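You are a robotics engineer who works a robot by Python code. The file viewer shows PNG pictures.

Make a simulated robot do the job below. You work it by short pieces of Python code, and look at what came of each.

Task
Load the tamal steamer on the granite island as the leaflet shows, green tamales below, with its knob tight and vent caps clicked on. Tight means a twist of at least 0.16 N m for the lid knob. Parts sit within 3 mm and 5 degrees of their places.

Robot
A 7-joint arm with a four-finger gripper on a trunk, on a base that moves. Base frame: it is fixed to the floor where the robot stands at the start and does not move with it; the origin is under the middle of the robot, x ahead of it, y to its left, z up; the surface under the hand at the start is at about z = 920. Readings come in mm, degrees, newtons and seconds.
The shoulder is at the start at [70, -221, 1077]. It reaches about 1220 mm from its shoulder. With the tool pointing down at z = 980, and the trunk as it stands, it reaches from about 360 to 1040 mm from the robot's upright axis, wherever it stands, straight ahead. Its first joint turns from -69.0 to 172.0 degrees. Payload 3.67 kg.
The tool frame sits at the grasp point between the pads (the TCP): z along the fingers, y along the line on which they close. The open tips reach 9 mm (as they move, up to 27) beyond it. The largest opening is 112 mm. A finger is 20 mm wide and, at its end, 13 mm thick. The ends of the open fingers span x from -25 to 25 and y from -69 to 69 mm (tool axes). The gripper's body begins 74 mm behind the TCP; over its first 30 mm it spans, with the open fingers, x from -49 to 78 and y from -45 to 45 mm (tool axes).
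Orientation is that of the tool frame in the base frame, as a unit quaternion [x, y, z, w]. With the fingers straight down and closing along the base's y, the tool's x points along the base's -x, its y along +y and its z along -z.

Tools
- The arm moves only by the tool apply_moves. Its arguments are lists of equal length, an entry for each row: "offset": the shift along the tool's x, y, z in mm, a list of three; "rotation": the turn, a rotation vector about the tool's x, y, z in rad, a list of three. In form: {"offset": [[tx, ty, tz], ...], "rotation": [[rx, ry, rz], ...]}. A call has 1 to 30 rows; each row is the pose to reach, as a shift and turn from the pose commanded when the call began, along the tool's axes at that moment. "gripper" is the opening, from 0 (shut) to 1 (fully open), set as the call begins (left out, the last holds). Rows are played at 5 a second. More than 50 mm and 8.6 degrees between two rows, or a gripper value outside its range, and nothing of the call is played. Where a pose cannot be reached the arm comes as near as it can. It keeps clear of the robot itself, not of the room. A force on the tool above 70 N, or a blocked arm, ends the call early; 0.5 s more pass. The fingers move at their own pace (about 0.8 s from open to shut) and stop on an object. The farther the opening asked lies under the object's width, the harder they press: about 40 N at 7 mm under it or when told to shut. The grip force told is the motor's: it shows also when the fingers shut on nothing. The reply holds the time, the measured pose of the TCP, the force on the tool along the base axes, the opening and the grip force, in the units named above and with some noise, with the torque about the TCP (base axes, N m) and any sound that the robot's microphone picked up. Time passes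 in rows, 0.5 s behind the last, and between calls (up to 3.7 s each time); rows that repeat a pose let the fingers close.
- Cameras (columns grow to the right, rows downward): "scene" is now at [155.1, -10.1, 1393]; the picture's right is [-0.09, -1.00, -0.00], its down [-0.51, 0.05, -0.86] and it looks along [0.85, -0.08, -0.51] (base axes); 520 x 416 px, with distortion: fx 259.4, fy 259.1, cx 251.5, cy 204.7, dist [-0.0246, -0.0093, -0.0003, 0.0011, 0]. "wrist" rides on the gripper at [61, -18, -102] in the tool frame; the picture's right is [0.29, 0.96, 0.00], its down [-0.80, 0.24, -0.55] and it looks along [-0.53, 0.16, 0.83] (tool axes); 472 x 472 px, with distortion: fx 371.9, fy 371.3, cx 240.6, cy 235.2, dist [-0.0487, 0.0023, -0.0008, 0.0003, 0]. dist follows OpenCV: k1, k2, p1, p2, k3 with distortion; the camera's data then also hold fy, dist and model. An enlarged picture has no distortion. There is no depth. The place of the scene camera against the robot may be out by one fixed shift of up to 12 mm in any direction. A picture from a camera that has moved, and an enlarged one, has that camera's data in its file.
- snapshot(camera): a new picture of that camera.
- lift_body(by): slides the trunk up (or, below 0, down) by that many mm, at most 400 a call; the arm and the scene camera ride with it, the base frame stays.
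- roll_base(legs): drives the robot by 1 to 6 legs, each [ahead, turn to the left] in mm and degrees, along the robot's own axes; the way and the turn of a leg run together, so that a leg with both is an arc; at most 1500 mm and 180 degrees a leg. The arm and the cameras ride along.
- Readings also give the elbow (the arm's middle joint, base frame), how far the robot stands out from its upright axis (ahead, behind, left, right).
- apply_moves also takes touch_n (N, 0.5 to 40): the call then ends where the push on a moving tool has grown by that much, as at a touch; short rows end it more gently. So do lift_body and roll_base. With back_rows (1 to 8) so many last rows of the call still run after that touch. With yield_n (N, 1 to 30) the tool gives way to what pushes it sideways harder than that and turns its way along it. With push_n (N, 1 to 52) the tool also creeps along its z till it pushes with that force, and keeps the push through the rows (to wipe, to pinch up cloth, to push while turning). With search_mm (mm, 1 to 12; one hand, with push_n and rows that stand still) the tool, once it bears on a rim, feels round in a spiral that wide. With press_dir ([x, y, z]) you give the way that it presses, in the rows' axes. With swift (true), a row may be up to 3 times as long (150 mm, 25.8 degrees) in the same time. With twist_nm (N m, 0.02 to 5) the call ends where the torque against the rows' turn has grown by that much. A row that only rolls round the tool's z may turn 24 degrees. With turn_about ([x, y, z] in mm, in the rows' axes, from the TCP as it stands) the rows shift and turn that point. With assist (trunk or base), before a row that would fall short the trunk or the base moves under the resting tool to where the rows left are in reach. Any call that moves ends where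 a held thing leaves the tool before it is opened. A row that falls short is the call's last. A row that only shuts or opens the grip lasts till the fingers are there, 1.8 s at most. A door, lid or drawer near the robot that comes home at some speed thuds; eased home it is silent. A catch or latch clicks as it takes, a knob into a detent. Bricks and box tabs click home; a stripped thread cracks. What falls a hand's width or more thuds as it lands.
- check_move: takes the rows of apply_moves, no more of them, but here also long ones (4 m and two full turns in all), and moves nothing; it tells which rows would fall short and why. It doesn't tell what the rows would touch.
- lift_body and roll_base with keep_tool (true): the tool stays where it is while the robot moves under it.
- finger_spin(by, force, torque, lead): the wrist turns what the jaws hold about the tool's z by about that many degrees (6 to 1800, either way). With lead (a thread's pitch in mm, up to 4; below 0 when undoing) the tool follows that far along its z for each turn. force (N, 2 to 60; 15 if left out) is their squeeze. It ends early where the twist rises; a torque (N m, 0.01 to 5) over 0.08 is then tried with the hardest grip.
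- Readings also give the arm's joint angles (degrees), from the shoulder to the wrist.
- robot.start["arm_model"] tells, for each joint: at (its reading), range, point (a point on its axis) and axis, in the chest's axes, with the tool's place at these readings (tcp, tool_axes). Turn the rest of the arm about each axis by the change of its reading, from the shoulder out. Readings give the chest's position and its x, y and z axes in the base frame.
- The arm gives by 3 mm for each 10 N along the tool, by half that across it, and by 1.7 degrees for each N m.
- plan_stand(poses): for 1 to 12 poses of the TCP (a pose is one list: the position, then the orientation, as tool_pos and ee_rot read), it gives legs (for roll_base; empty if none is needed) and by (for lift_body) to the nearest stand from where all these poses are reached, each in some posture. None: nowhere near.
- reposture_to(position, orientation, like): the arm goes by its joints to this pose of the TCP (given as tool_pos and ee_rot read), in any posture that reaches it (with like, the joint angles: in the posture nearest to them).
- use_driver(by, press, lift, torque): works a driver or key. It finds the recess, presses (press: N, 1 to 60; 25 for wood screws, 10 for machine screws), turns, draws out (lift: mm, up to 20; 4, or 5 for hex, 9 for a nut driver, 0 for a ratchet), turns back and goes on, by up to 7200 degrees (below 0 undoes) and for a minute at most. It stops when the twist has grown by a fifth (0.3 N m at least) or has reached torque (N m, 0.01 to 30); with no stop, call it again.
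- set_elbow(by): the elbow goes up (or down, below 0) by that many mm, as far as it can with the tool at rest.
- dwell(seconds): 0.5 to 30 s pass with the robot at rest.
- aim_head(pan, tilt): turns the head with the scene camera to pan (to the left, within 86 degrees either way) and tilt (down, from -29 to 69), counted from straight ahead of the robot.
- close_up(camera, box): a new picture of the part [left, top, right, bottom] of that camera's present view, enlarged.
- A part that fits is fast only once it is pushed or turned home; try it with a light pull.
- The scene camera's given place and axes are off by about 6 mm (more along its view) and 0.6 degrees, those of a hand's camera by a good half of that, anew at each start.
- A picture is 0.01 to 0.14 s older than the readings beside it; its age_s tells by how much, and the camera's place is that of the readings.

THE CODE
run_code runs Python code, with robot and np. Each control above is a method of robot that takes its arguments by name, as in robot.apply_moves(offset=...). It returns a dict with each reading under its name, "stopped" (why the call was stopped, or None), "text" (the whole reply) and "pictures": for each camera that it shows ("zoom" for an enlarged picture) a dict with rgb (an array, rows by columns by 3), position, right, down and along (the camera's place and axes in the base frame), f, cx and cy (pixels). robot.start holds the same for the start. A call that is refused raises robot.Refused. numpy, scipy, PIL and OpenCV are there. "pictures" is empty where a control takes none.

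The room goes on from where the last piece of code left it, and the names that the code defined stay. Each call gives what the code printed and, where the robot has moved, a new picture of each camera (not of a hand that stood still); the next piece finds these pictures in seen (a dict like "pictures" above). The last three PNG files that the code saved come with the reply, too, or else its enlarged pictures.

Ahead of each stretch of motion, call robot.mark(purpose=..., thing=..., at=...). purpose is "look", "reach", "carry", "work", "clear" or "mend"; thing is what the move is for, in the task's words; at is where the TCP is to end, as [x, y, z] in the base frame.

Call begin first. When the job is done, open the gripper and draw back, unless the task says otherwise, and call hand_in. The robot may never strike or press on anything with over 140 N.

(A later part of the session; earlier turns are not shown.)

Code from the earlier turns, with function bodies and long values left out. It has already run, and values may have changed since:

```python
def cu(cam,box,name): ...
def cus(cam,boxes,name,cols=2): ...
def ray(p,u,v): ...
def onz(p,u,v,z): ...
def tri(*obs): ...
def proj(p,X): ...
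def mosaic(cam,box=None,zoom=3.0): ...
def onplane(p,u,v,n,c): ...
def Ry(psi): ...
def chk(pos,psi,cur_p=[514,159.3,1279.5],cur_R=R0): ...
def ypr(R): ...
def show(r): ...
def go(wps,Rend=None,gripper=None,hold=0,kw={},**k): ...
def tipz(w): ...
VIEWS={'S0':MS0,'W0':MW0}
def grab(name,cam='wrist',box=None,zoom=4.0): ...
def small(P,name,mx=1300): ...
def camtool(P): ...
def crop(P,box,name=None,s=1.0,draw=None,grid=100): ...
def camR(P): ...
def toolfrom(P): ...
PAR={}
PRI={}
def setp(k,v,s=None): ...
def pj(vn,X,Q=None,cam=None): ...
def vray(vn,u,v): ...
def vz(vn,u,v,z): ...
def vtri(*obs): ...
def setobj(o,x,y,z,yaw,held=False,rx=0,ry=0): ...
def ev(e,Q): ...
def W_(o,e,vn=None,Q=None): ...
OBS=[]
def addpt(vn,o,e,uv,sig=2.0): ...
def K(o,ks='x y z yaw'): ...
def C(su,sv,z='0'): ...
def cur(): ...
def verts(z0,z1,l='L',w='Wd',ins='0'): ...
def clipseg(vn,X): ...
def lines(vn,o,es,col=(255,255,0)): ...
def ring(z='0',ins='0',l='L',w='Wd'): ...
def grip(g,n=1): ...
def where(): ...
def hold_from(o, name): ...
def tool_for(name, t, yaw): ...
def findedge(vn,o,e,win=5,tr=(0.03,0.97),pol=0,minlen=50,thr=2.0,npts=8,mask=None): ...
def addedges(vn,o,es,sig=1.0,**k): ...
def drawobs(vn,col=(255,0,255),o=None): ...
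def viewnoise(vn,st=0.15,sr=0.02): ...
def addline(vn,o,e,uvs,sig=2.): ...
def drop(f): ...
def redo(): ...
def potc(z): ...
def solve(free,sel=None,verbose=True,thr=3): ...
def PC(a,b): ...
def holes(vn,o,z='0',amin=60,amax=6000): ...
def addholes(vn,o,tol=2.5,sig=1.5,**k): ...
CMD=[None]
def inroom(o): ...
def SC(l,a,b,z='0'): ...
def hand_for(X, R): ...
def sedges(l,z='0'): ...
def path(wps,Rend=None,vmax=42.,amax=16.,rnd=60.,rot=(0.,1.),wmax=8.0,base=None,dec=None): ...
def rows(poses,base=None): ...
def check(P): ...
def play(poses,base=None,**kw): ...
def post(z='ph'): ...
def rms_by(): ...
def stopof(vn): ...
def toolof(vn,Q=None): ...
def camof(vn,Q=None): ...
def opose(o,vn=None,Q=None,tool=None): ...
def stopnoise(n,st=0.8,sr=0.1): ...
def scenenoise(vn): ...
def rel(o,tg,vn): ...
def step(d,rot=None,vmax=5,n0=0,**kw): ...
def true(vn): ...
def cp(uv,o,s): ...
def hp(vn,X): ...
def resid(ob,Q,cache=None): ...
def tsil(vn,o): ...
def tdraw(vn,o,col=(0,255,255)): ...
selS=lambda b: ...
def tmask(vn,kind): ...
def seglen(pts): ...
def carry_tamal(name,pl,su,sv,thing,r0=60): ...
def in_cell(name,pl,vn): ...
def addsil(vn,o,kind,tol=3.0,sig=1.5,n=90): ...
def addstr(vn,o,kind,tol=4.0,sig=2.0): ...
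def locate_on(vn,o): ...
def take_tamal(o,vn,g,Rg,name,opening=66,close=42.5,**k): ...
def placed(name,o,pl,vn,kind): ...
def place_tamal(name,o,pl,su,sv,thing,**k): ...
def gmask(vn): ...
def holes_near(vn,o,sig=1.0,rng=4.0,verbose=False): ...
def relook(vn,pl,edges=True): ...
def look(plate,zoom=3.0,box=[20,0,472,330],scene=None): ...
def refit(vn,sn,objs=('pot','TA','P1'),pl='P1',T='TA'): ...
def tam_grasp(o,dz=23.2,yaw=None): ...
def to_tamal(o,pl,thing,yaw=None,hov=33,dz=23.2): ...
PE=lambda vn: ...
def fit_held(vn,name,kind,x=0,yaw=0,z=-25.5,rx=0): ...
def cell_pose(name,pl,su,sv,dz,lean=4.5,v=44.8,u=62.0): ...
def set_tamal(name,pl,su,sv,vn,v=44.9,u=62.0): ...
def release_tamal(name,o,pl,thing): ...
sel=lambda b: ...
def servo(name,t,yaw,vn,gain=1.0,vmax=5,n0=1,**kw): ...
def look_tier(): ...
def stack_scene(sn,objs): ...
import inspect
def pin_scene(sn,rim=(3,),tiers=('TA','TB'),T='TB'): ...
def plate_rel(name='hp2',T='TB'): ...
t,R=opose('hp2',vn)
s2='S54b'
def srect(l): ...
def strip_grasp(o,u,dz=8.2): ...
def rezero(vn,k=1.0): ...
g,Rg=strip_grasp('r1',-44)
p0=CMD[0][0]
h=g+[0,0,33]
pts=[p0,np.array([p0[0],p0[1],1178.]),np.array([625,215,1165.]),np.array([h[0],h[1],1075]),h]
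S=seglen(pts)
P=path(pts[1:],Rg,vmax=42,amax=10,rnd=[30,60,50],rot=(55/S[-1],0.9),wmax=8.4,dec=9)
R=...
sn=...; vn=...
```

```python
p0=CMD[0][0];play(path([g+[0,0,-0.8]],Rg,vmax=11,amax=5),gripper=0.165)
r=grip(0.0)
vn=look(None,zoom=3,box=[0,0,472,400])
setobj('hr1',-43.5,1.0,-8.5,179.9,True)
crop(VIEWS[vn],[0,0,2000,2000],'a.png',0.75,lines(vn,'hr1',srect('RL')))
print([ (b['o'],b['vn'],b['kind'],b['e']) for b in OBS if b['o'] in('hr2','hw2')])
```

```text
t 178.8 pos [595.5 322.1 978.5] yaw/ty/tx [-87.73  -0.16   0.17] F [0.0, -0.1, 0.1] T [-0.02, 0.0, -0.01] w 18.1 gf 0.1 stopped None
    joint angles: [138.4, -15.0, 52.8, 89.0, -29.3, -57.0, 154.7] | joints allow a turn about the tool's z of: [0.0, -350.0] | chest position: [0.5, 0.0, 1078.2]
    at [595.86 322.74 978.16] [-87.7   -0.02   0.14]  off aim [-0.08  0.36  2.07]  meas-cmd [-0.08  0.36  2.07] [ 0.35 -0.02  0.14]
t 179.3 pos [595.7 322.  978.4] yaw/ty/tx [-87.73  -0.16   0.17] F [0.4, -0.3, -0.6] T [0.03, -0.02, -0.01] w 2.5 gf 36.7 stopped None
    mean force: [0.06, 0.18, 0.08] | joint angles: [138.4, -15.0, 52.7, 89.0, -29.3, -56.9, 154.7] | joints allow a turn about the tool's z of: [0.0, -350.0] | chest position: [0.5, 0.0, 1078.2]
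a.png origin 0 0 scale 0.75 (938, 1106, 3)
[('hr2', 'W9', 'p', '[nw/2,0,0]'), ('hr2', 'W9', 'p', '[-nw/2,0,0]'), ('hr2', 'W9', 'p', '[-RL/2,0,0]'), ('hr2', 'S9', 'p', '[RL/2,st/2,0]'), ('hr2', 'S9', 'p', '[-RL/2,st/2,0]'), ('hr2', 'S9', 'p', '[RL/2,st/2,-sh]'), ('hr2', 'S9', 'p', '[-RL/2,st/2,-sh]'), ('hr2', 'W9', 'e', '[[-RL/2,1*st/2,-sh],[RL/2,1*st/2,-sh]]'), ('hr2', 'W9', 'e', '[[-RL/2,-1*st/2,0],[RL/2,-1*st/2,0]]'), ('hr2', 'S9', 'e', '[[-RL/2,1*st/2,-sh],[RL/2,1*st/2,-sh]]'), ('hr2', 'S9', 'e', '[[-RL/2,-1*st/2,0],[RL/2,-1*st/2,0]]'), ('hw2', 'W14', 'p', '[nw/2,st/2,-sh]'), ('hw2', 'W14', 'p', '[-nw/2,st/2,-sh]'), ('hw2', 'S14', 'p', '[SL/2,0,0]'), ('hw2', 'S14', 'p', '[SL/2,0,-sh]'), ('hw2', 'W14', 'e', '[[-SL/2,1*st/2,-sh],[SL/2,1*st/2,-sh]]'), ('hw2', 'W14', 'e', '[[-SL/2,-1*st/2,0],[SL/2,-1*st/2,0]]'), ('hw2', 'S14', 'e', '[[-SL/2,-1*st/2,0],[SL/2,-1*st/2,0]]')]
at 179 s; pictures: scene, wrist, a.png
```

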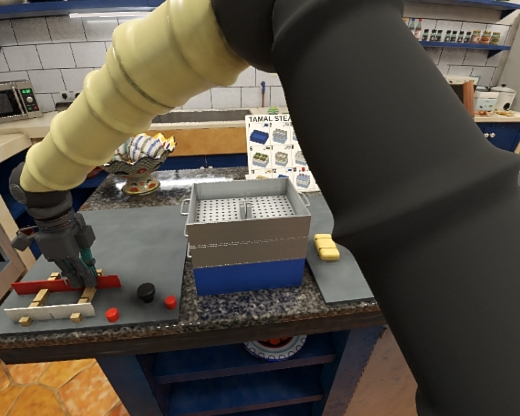

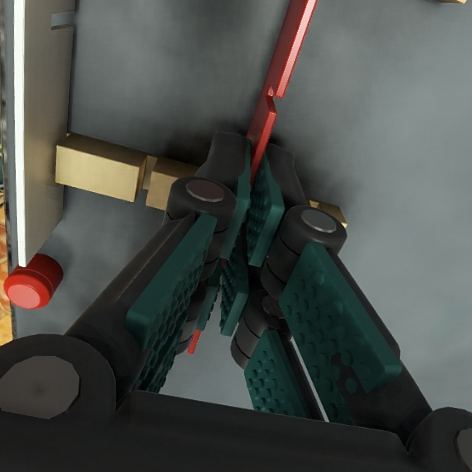

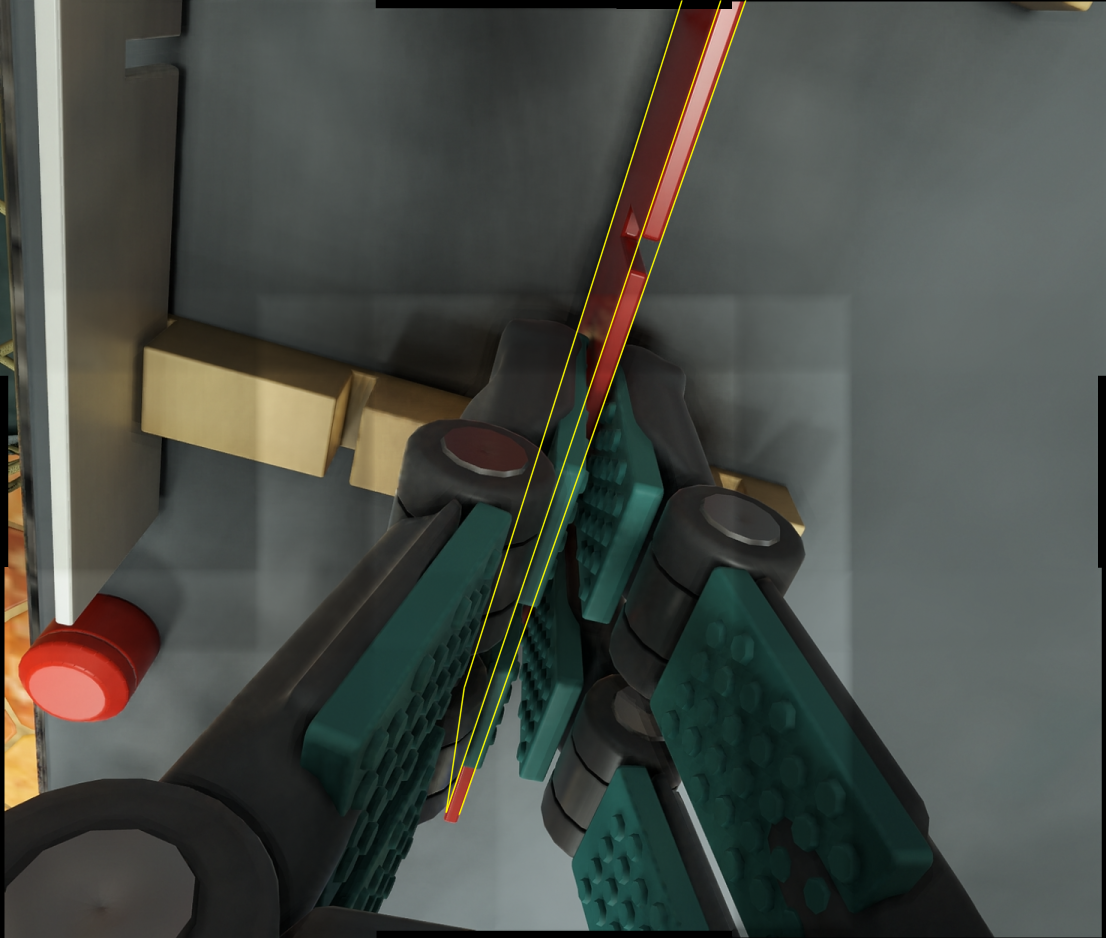

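```python
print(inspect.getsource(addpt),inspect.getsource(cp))
for k,s in dict(x=2,y=0.3,z=1.5,yaw=0.2,rx=0.3,ry=0.4).items():PRI['hr1.'+k]=(PAR['hr1.'+k],s)
addpt(vn,'hr1','[nw/2,0,0]',cp((652,237),(0,0),0.75));addpt(vn,'hr1','[-nw/2,0,0]',cp((638,274),(0,0),0.75));addpt(vn,'hr1','[-RL/2,0,0]',cp((451,821),(0,0),0.75))
solve(K('hr1','x y z yaw rx ry'),lambda b:b['o']=='hr1')
pT,RT=tool_for('hr1',[PAR['P2.x'],PAR['P2.y'],PAR['TB.z']+8+36],PAR['P2.yaw']);print(pT,ypr(RT))
p0=CMD[0][0]
pts=[p0,np.array([p0[0],p0[1],1190.]),np.array([pT[0],pT[1],1184.]),pT];S=seglen(pts)
P=path(pts[1:],RT,vmax=40,amax=8,rnd=[110,16],wmax=8.4,dec=7)
for p,R in P:print(p,ypr(R)[0])
check(P)
```

```text
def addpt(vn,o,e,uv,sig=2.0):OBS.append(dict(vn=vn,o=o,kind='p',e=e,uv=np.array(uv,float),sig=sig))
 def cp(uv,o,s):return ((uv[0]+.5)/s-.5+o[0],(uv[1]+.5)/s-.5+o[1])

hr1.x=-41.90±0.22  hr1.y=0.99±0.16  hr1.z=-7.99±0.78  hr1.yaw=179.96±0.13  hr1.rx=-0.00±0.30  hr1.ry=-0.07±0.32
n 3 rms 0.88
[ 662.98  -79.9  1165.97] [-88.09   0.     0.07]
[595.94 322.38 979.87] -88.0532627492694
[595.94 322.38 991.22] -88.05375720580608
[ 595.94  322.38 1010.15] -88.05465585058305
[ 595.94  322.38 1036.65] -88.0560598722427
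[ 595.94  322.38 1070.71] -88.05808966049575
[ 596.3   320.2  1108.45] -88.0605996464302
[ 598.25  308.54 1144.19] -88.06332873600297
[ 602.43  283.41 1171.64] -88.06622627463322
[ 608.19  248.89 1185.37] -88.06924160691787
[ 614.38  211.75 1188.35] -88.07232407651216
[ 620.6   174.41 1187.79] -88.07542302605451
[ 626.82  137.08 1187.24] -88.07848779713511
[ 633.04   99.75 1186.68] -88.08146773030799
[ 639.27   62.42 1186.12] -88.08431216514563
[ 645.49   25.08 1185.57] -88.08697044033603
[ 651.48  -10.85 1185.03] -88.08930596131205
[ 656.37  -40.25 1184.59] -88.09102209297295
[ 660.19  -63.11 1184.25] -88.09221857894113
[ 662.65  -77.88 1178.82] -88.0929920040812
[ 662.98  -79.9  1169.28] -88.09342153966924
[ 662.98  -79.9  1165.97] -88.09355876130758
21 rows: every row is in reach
at 179 s; pictures: scene, wrist
```

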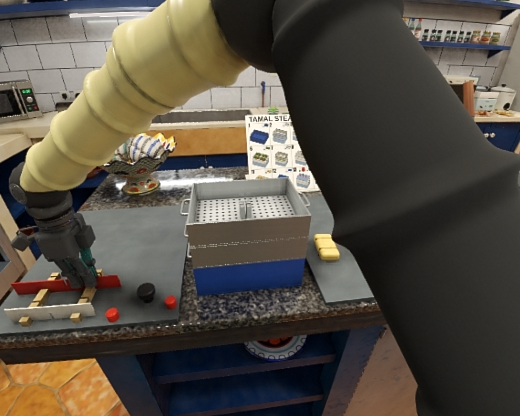

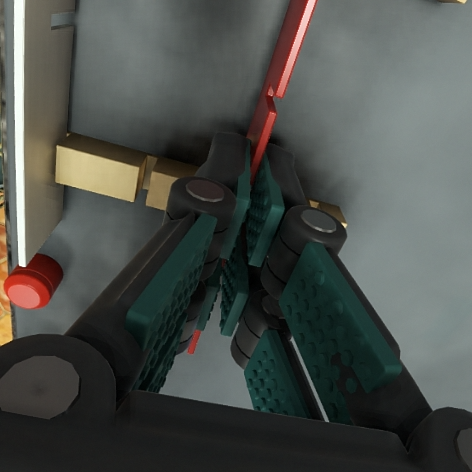

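```python
robot.mark(purpose='carry',thing='second red strip',at=(pT-[0,0,8+48.6]).tolist());play(P)
vn=look('P2',zoom=3,box=[0,0,472,400],scene=[165,150,335,300]);sn='S'+vn[1:]
true(vn);rel('hr1','P2',vn)
crop(VIEWS[vn],[0,0,2000,2000],'a.png',0.75,lines(vn,'hr1',srect('RL'))+lines(vn,'P2',post(),(0,255,255))+drawobs(vn))
crop(VIEWS[sn],[60,0,960,700],'b.png',1.4,lines(sn,'hr1',srect('RL'))+lines(sn,'TB',ring('0','tw'),(0,255,255)))
```

```text
t 183.9 pos [ 663.9  -81.3 1167.7] yaw/ty/tx [-87.73   0.     0.16] F [0.2, -0.5, 0.6] T [-0.02, 0.01, 0.05] w 2.5 gf 35.9 stopped None
    joint angles: [150.8, 24.4, 44.5, 102.2, -38.3, -74.7, 135.2] | joints allow a turn about the tool's z of: [80.0, -330.0] | chest position: [-0.5, 0.5, 1076.9]
    at [ 663.58  -80.37 1167.99] [-87.67   0.05   0.19]  off aim [ 0.6  -0.46  2.02]  meas-cmd [ 0.6  -0.46  2.02] [0.43 0.04 0.12]
W57 holes 73 hand correction [-1.15  1.68 -0.81  0.06 -0.01 -0.05] [('P2', 0.4), ('TB', 1.8), ('TB', 1.2), ('TB', 1.9), ('TB', 0.4), ('TB', 5.1)]
true [ 662.43  -78.69 1167.18] [-87.72   0.04   0.25] true-cmd [-0.55  1.22  1.21] [0.37 0.04 0.18]
hr1 minus P2 [-0.83  1.24 93.83] [0.37 0.04 0.18]
a.png origin 0 0 scale 0.75 (938, 1106, 3)
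b.png origin 60 0 scale 1.4 (980, 1260, 3)
at 184 s; pictures: scene, wrist, a.png, b.png
```

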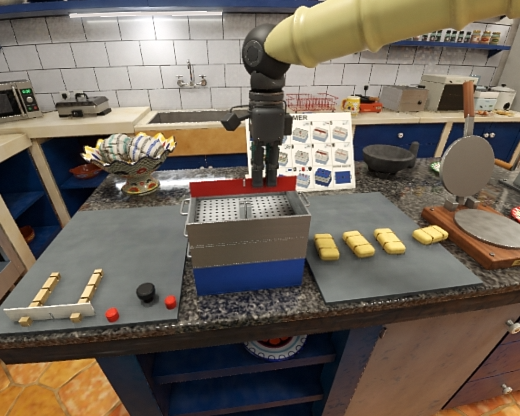

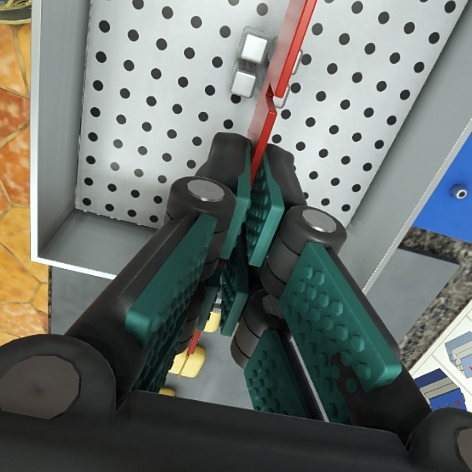

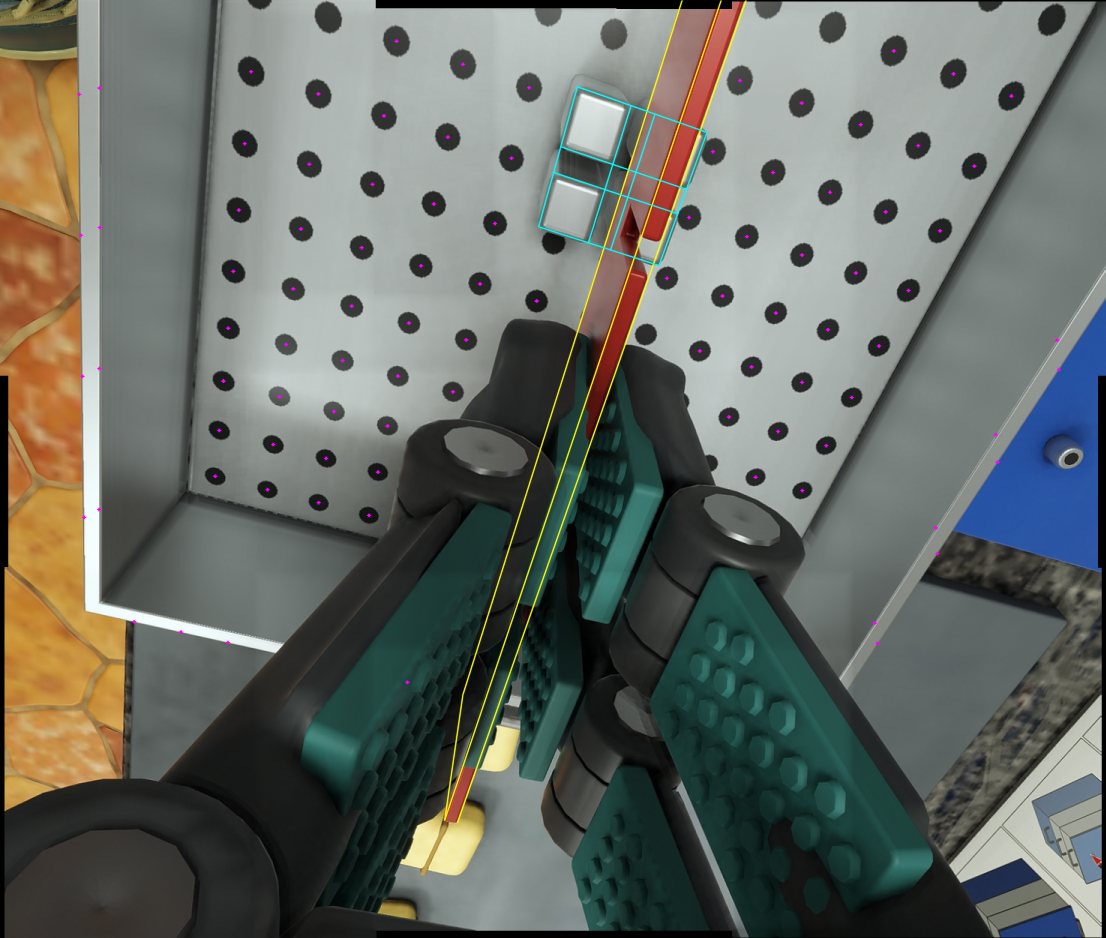

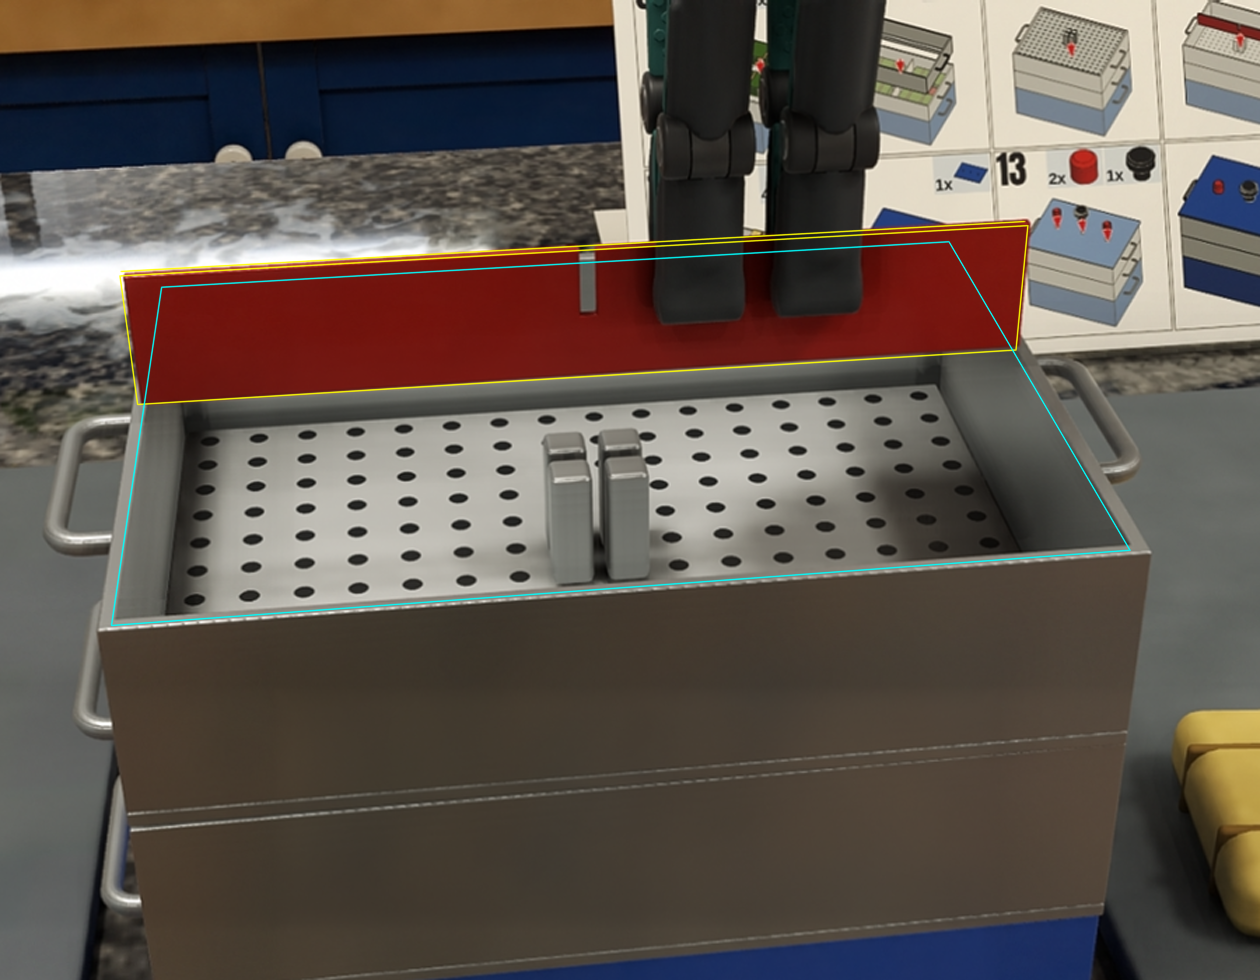

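```python
step([0.8,-1.3,-22.8],rot=[-0.37,0,-0.15],n0=1,vmax=6)
vn=look('P2',zoom=3,box=[0,0,472,400])
true(vn);d,e=rel('hr1','P2',vn)
crop(VIEWS[vn],[500,0,1200,700],'a.png',1.5,lines(vn,'hr1',srect('RL'))+lines(vn,'P2',post(),(0,255,255)))
```

```text
t 185.1 pos [ 665.6  -81.2 1145.5] yaw/ty/tx [-88.06   0.     0.16] F [0.1, -0.8, -1.1] T [0.02, -0.03, 0.0] w 2.5 gf 35.7 stopped None
    joint angles: [149.9, 24.4, 43.7, 103.7, -39.3, -72.5, 136.2] | joints allow a turn about the tool's z of: [80.0, -330.0] | chest position: [1.0, -0.1, 1078.8]
    at [ 664.72  -81.64 1144.53] [-88.14  -0.02   0.07]  off aim [ 0.93 -0.44  1.36]  meas-cmd [ 0.93 -0.44  1.36] [ 0.33 -0.03  0.15]
W58 holes 69 hand correction [-1.5   1.45 -0.01  0.13  0.04 -0.07] [('P2', 0.4), ('TB', 2.0), ('TB', 1.6), ('TB', 2.7), ('TB', 0.5), ('TB', 2.6), ('TB', 6.1)]
true [ 663.22  -80.19 1144.52] [-88.2    0.01   0.21] true-cmd [-0.56  1.01  1.35] [0.26 0.01 0.29]
hr1 minus P2 [ 0.32 -0.27 71.14] [-0.11  0.01  0.14]
a.png origin 500 0 scale 1.5 (1050, 1050, 3)
at 185 s; pictures: scene, wrist, a.png
```

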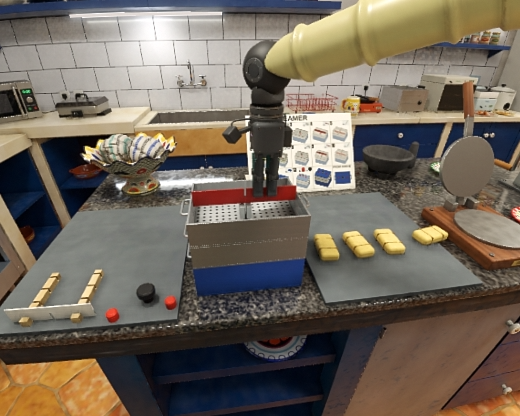

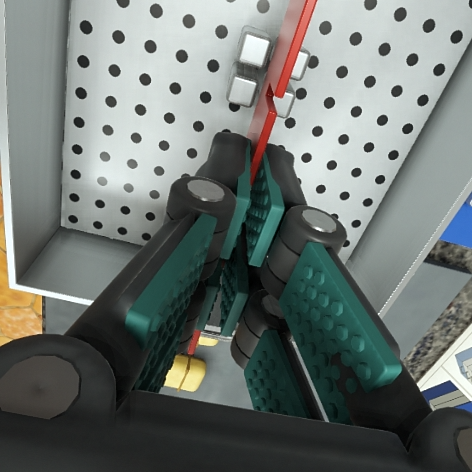

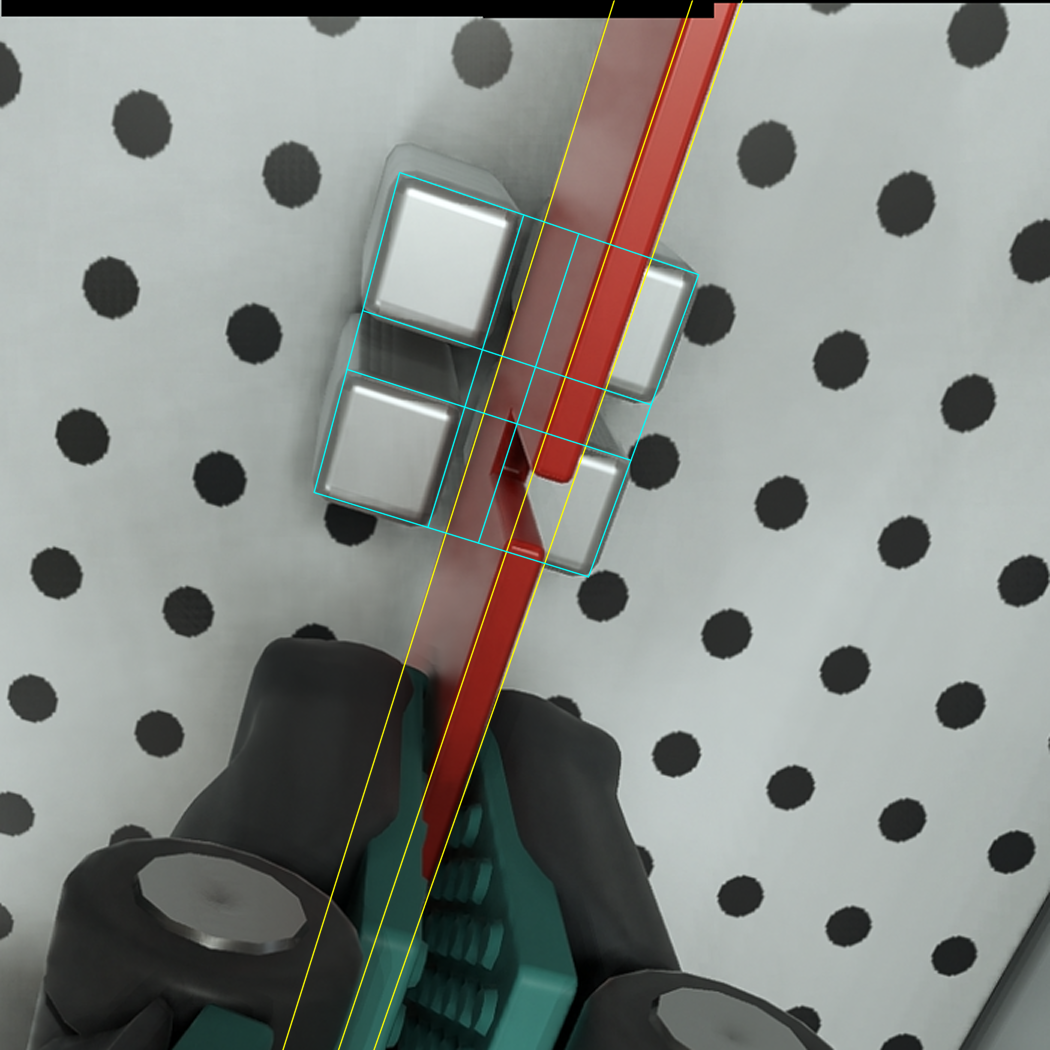

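```python
step([-0.15,0.1,-36.3],n0=1,vmax=5,touch_n=3)
vn=look('P2',zoom=3,box=[0,0,472,400])
true(vn);d,e=rel('hr1','P2',vn)
crop(VIEWS[vn],[500,0,1200,700],'a.png',1.5,lines(vn,'hr1',srect('RL'))+lines(vn,'P2',post(),(0,255,255)))
```

```text
t 187.5 pos [ 663.8  -82.2 1111.6] yaw/ty/tx [-88.06  -0.08   0.24] F [1.4, 0.9, 0.5] T [0.01, -0.02, 0.03] w 2.5 gf 35.9 stopped stopped in row 8: the force on the tool changed by as much as was asked; the commanded pose now lies on the row's line, as far along as the tool got
    joint angles: [148.5, 24.3, 42.6, 105.9, -40.8, -69.1, 137.2] | joints allow a turn about the tool's z of: [80.0, -330.0] | chest position: [0.8, -0.1, 1078.3] | stopped in row 8: the force on the tool changed by as much as was asked; the commanded pose now lies on the row's line, as far along as the tool got
    at [ 664.06  -81.44 1109.56] [-88.24   0.06   0.2 ]  off aim [ 0.42 -0.33  2.69]  meas-cmd [ 0.42 -0.33  0.  ] [0.22 0.06 0.28]
W59 holes 57 hand correction [-0.89  1.46  0.19  0.09 -0.01  0.08] [('P2', 0.4), ('TB', 3.9), ('TB', 1.7), ('TB', 1.6)]
true [ 663.17  -79.98 1109.76] [-88.16   0.05   0.29] true-cmd [-0.47  1.13  0.19] [0.31 0.05 0.37]
hr1 minus P2 [ 0.23 -0.04 36.44] [-0.06  0.05  0.22]
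a.png origin 500 0 scale 1.5 (1050, 1050, 3)
at 187 s; pictures: scene, wrist, a.png
```

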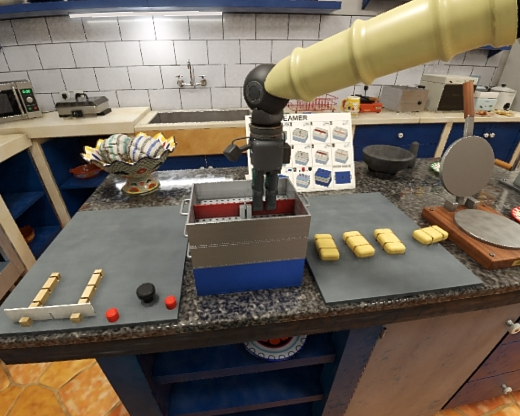

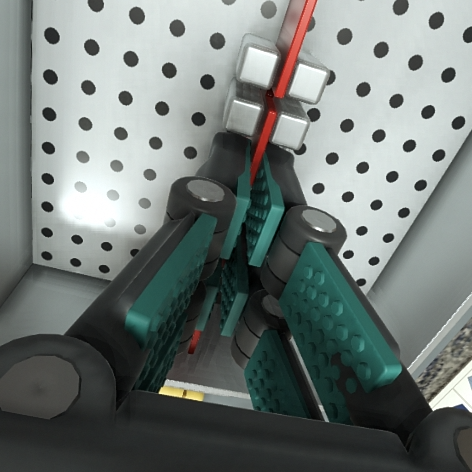

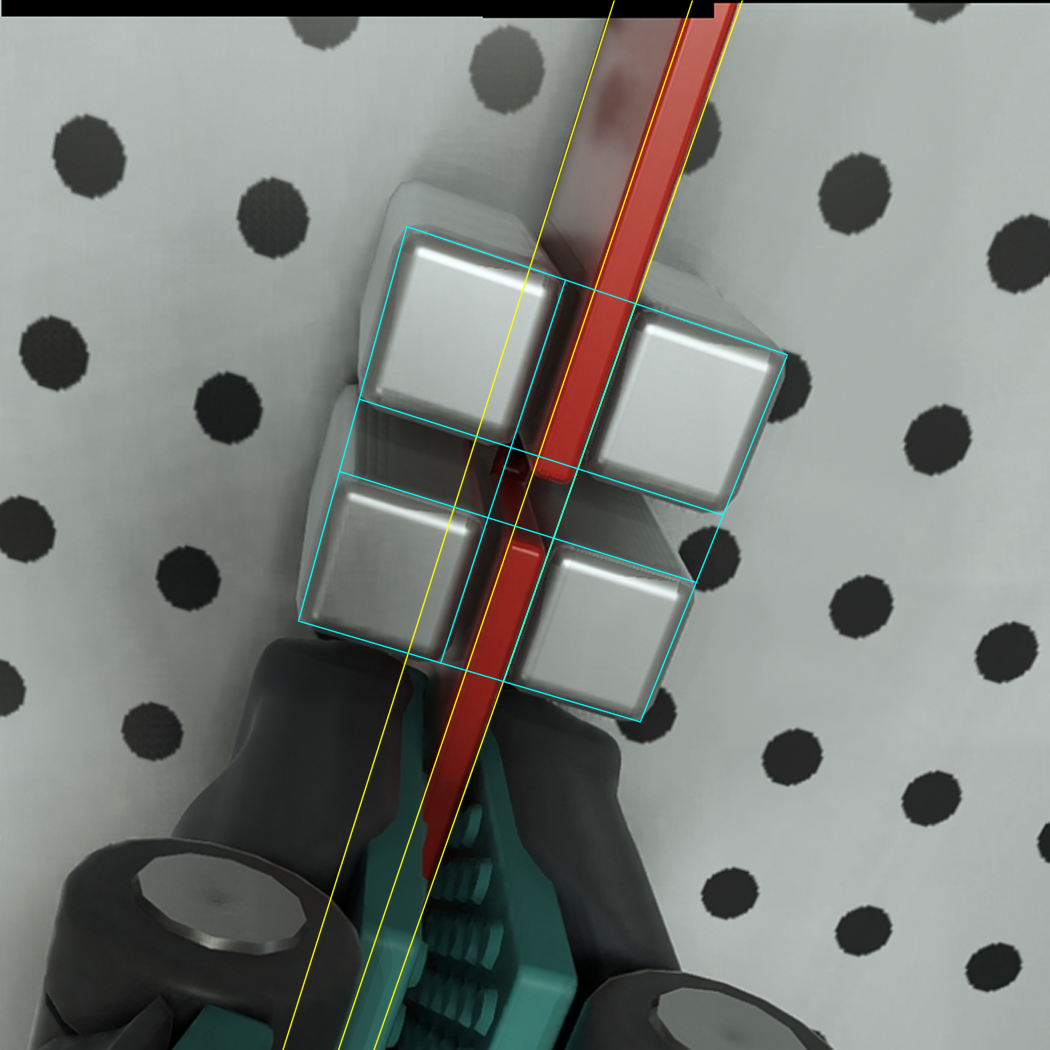

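```python
t,R=opose('hr1',vn);setobj('R2',t[0],t[1],PAR['P2.z']+36,np.degrees(np.arctan2(R[1,0],R[0,0])))
robot.mark(purpose='clear',thing='second red strip',at=(CMD[0][0]+[0,0,60]).tolist());grip(0.17)
vn=look('P2',zoom=3,box=[0,0,472,400]);true(vn)
crop(VIEWS[vn],[300,0,1200,1200],'a.png',1.0,lines(vn,'R2',srect('RL'))+lines(vn,'P2',post(),(0,255,255)))
rezero(vn,0.5)
g,Rg=strip_grasp('w1',-45);print(g,ypr(Rg))
p0=CMD[0][0];h=g+[0,0,33]
pts=[p0,np.array([p0[0],p0[1],1180.]),np.array([570,205,1165.]),np.array([h[0],h[1],1075]),h];S=seglen(pts)
P=path(pts[1:],Rg,vmax=44,amax=10,rnd=[30,60,50],rot=(55/S[-1],0.9),wmax=8.4,dec=9)
for p,R in P:print(p,ypr(R)[0])
check(P+[(g,Rg)])
```

```text
t 188.0 pos [ 664.   -82.6 1111.3] yaw/ty/tx [-88.06   0.     0.16] F [0.6, 0.6, -0.7] T [-0.01, -0.01, 0.0] w 18.7 gf 0.1 stopped None
    mean force: [0.13, -0.1, 0.5] | joint angles: [148.5, 24.4, 42.6, 105.9, -40.8, -69.1, 137.2] | joints allow a turn about the tool's z of: [80.0, -330.0] | chest position: [0.9, -0.1, 1078.3]
W60 holes 48 hand correction [-0.94  1.37  0.17  0.09 -0.02  0.08] [('P2', 0.4), ('TB', 2.7), ('TB', 1.7), ('TB', 1.5)]
true [ 663.33  -80.54 1109.4 ] [-88.17   0.08   0.3 ] true-cmd [-0.31  0.56 -0.16] [0.29 0.08 0.38]
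a.png origin 300 0 scale 1.0 (1200, 900, 3)
[523.95 319.22 976.64] [-87.99   0.    -0.  ]
[ 663.48  -80.82 1114.3 ] -88.4635584814411
[ 663.48  -80.82 1128.76] -88.4635584814411
[ 663.46  -80.75 1152.86] -88.4635584814411
[ 657.7   -63.15 1177.72] -88.4468641468272
[ 644.54  -22.92 1176.96] -88.41088234632865
[ 631.38   17.34 1174.85] -88.36791925138938
[ 618.21   57.6  1172.74] -88.31980025994389
[ 605.04   97.87 1170.62] -88.26835077344167
[ 591.87  138.13 1168.51] -88.21539619752959
[ 578.55  178.09 1163.96] -88.16276194220386
[ 565.    216.   1150.88] -88.11227342151982
[ 551.83  250.07 1129.49] -88.0657560529586
[ 539.02  281.83 1104.46] -88.02503525654777
[ 528.95  306.82 1076.51] -87.99424750034274
[ 524.68  317.4  1048.55] -87.98587697691795
[ 523.95  319.22 1026.99] -87.98587697691795
[ 523.95  319.22 1013.98] -87.98587697691795
[ 523.95  319.22 1009.64] -87.98587697691795
19 rows: every row is in reach
at 188 s; pictures: scene, wrist, a.png
```

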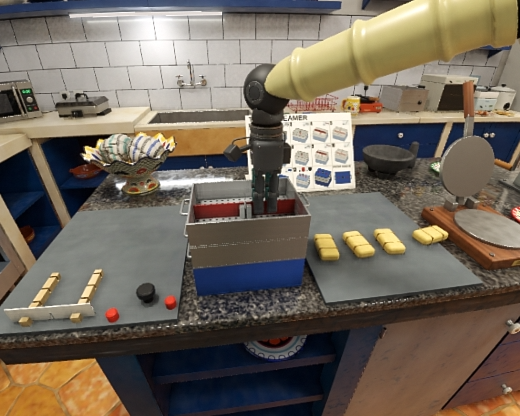

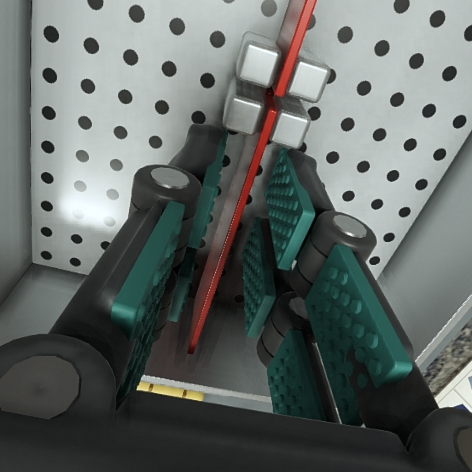

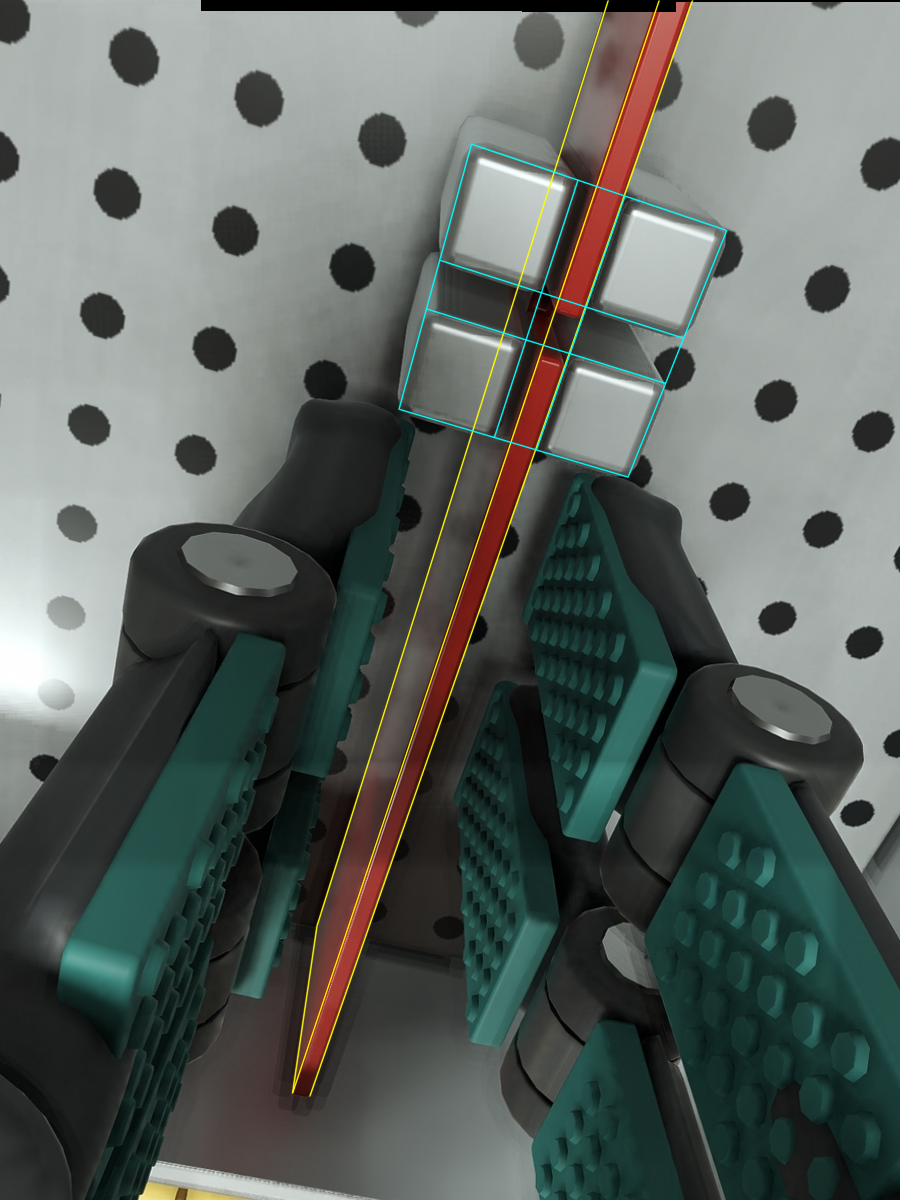

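```python
robot.mark(purpose='reach',thing='second white strip',at=g.tolist());play(P)
vn=look(None,zoom=3,box=[0,0,472,400])
crop(VIEWS[vn],[0,0,2000,2000],'a.png',0.75,lines(vn,'w1',srect('SL')))
```

```text
t 192.1 pos [ 524.2  318.5 1011.3] yaw/ty/tx [-87.73  -0.08  -0.08] F [-0.2, 0.3, -0.6] T [0.04, -0.01, 0.04] w 18.7 gf 0.0 stopped None
    joint angles: [144.8, -13.6, 57.1, 96.3, -27.4, -56.0, 159.0] | joints allow a turn about the tool's z of: [0.0, -360.0] | chest position: [1.7, -0.2, 1078.1]
    at [ 523.56  320.26 1010.17] [-87.74  -0.04  -0.06]  off aim [-0.38  1.04  0.53]  meas-cmd [-0.38  1.04  0.53] [ 0.25 -0.04 -0.06]
a.png origin 0 0 scale 0.75 (938, 1106, 3)
at 192 s; pictures: scene, wrist, a.png
```

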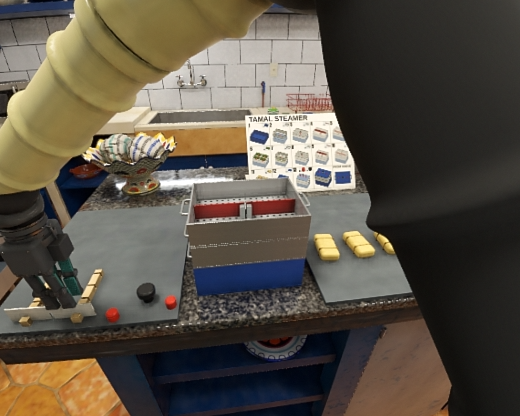

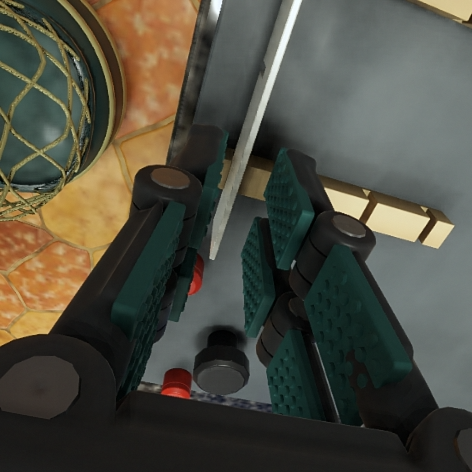

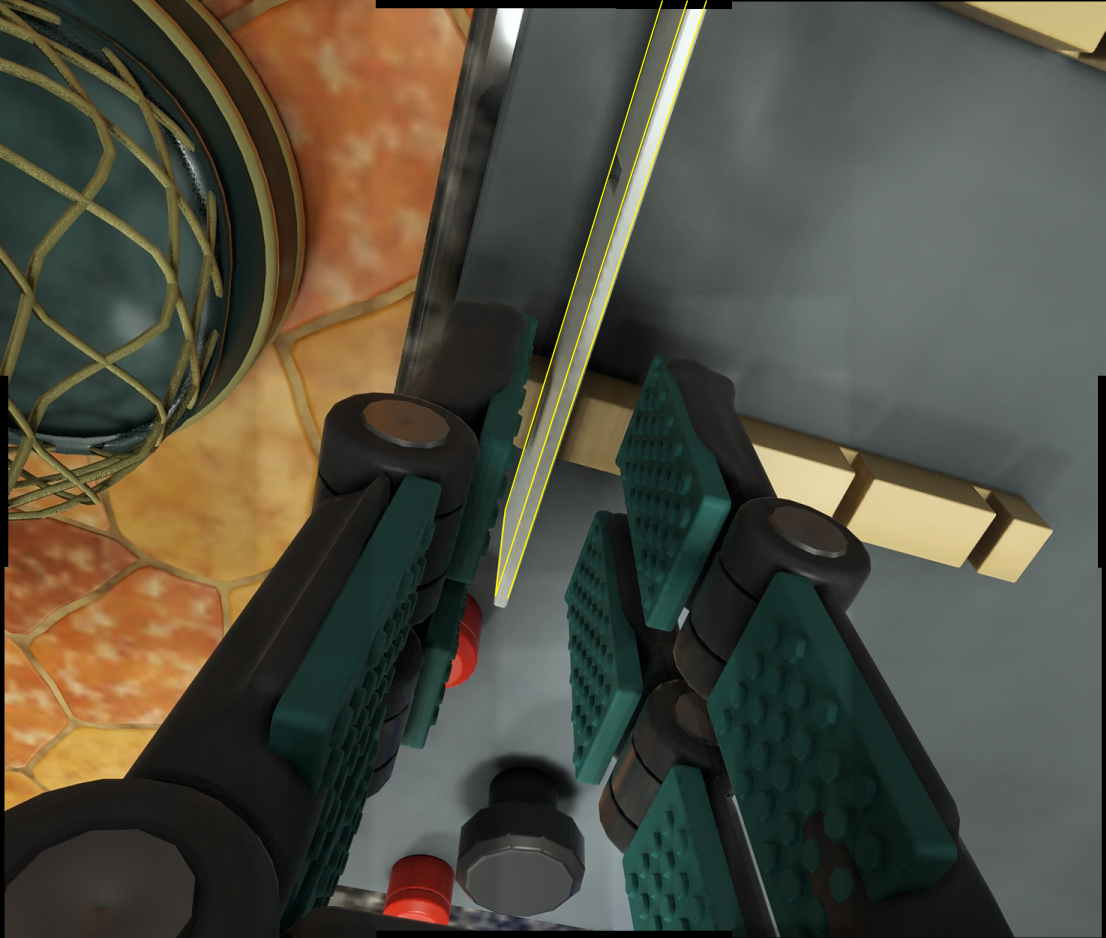

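```python
play(path([g+[0,-2.2,-0.3]],Rg,vmax=11,amax=5))
r=grip(0.0)
vn=look(None,zoom=3,box=[0,0,472,400])
setobj('hw1',-43.5,1.0,-8.5,179.9,True)
crop(VIEWS[vn],[500,0,1200,1200],'a.png',1.1,lines(vn,'hw1',srect('SL')))
```

```text
t 193.6 pos [524.6 316.2 977.3] yaw/ty/tx [-87.73  -0.08  -0.08] F [0.0, 1.0, 0.7] T [-0.02, 0.04, 0.01] w 18.7 gf 0.0 stopped None
    joint angles: [142.6, -14.1, 56.3, 97.7, -29.9, -53.2, 160.7] | joints allow a turn about the tool's z of: [0.0, -360.0] | chest position: [1.6, -0.2, 1077.9]
    at [524.44 317.66 975.69] [-87.66  -0.09   0.04]  off aim [ 0.49  0.65 -0.65]  meas-cmd [ 0.49  0.65 -0.65] [ 0.32 -0.09  0.04]
t 194.6 pos [525.  316.1 977.3] yaw/ty/tx [-87.73  -0.08  -0.08] F [0.6, -0.9, 0.5] T [-0.01, -0.01, 0.01] w 2.6 gf 36.3 stopped None
    mean force: [0.27, -0.08, 0.31] | joint angles: [142.6, -14.1, 56.3, 97.7, -29.9, -53.3, 160.7] | joints allow a turn about the tool's z of: [0.0, -360.0] | chest position: [1.7, -0.4, 1077.9]
a.png origin 500 0 scale 1.1 (1320, 770, 3)
at 195 s; pictures: scene, wrist, a.png
```

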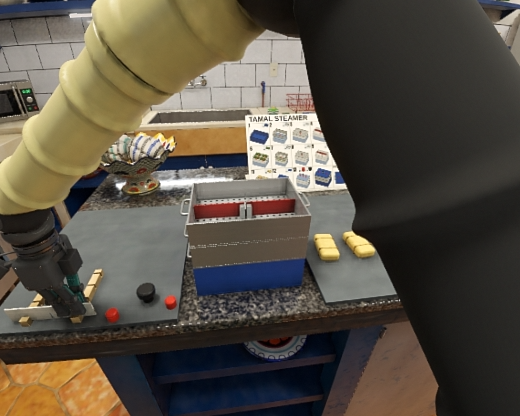

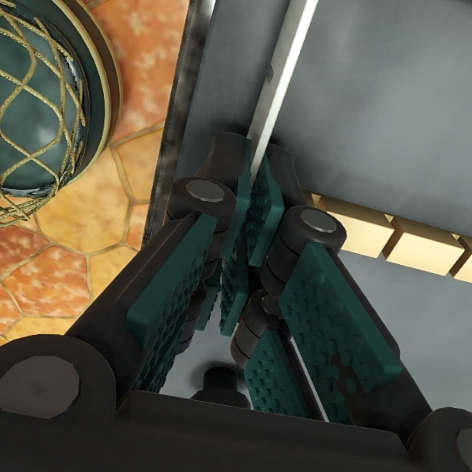

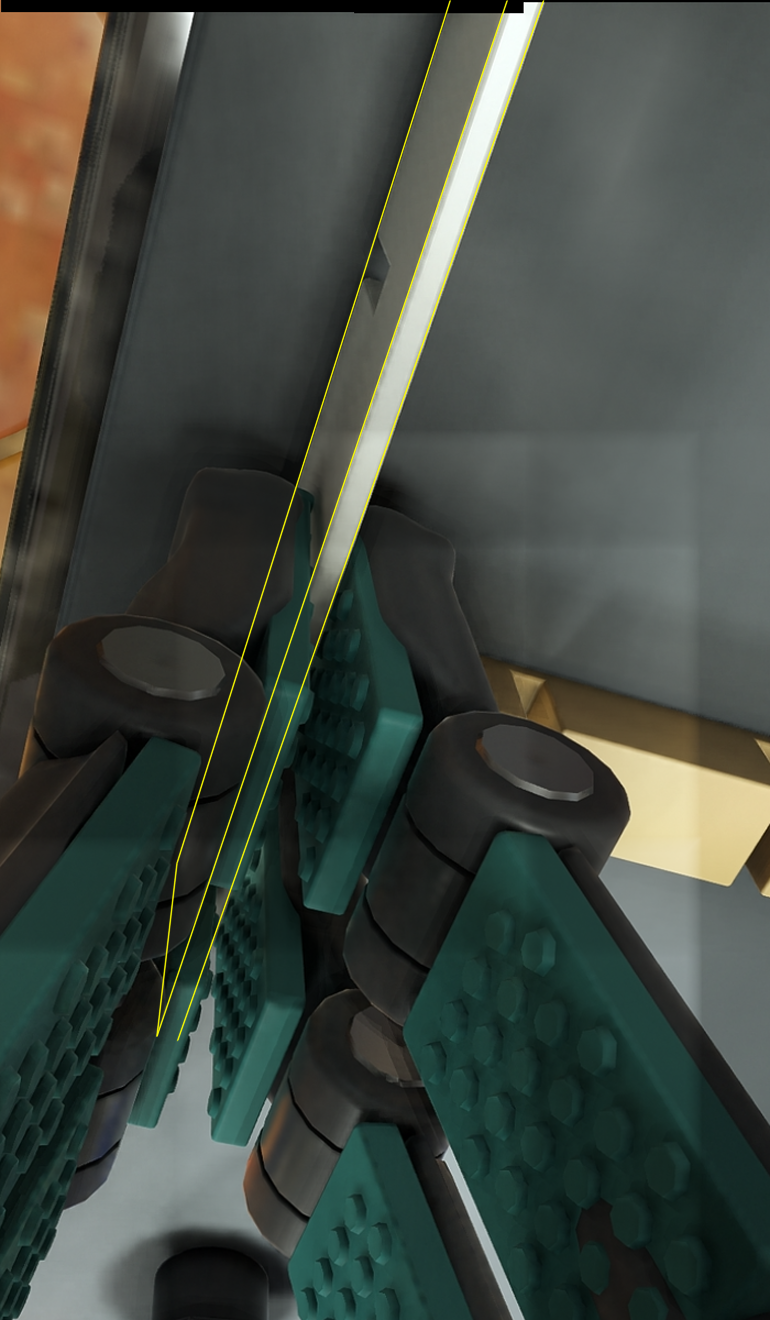

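```python
for k,s in dict(x=2,y=0.2,z=1.0,yaw=0.15,rx=0.3,ry=0.3).items():PRI['hw1.'+k]=(PAR['hw1.'+k],s)
f=lambda q:cp(q,(500,0),1.1)
addpt(vn,'hw1','[nw/2,st/2,-sh]',f((378,237)));addpt(vn,'hw1','[-nw/2,st/2,-sh]',f((364,279)))
addpt(vn,'hw1','[nw/2,st/2,-17.5]',f((389,268)),4);addpt(vn,'hw1','[-nw/2,st/2,-17.5]',f((375,313)),4)
addedges(vn,'hw1',[sedges('SL')[1],f'[[-SL/2,st/2,-sh],[SL/2,st/2,-sh]]'],win=4,tr=(0.42,0.7))
solve(K('hw1','x y z yaw rx ry'),lambda b:b['o']=='hw1')
pT,RT=tool_for('hw1',[PAR['P2.x'],PAR['P2.y'],PAR['TB.z']+8+36],PAR['P2.yaw']+90);print(pT,ypr(RT))
p0=CMD[0][0]
pts=[p0,np.array([p0[0],p0[1],1190.]),np.array([pT[0],pT[1],1184.]),pT];S=seglen(pts)
P=path(pts[1:],RT,vmax=40,amax=8,rnd=[110,16],rot=(60/S[-1],0.93),wmax=7.5,dec=7)
for p,R in P:print(p,ypr(R)[0])
check(P)
```

```text
hw1.x=-45.13±0.23  hw1.y=1.10±0.13  hw1.z=-8.26±0.73  hw1.yaw=179.93±0.10  hw1.rx=0.02±0.10  hw1.ry=-0.01±0.28
n 6 rms 1.44
[ 707.73  -37.56 1166.28] [ 1.93  0.01 -0.02]
[523.95 317.02 979.65] -87.98587697691795
[523.95 317.02 989.56] -87.98587697691795
[ 523.95  317.02 1006.09] -87.98587697691795
[ 523.95  317.02 1029.23] -87.98587697691795
[ 523.95  317.02 1058.98] -84.65670166643066
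[ 524.12  316.69 1092.02] -79.8057229152529
[ 526.64  311.81 1124.53] -74.20655021857947
[ 533.35  298.87 1153.98] -67.99407435817595
[ 544.85  276.68 1175.2 ] -61.303186114396915
[ 559.19  249.01 1185.79] -54.26877626942518
[ 574.33  219.8  1188.34] -47.02573561079869
[ 589.54  190.46 1187.86] -39.70895493417057
[ 604.75  161.12 1187.36] -32.45332504439512
[ 619.96  131.77 1186.87] -25.39373675453855
[ 635.17  102.43 1186.37] -18.665080883093903
[ 650.38   73.09 1185.87] -12.402248250252644
[ 665.58   43.75 1185.38] -6.740129674328259
[ 680.22   15.51 1184.9 ] -1.9834923884631526
[ 692.2    -7.6  1184.51] 1.3173833607551035
[ 701.51  -25.57 1184.11] 1.9330098317779771
[ 707.13  -36.41 1177.65] 1.9330098317779771
[ 707.73  -37.56 1169.17] 1.9330098317779771
[ 707.73  -37.56 1166.28] 1.9330098317779771
23 rows: every row is in reach
at 195 s; pictures: scene, wrist
```

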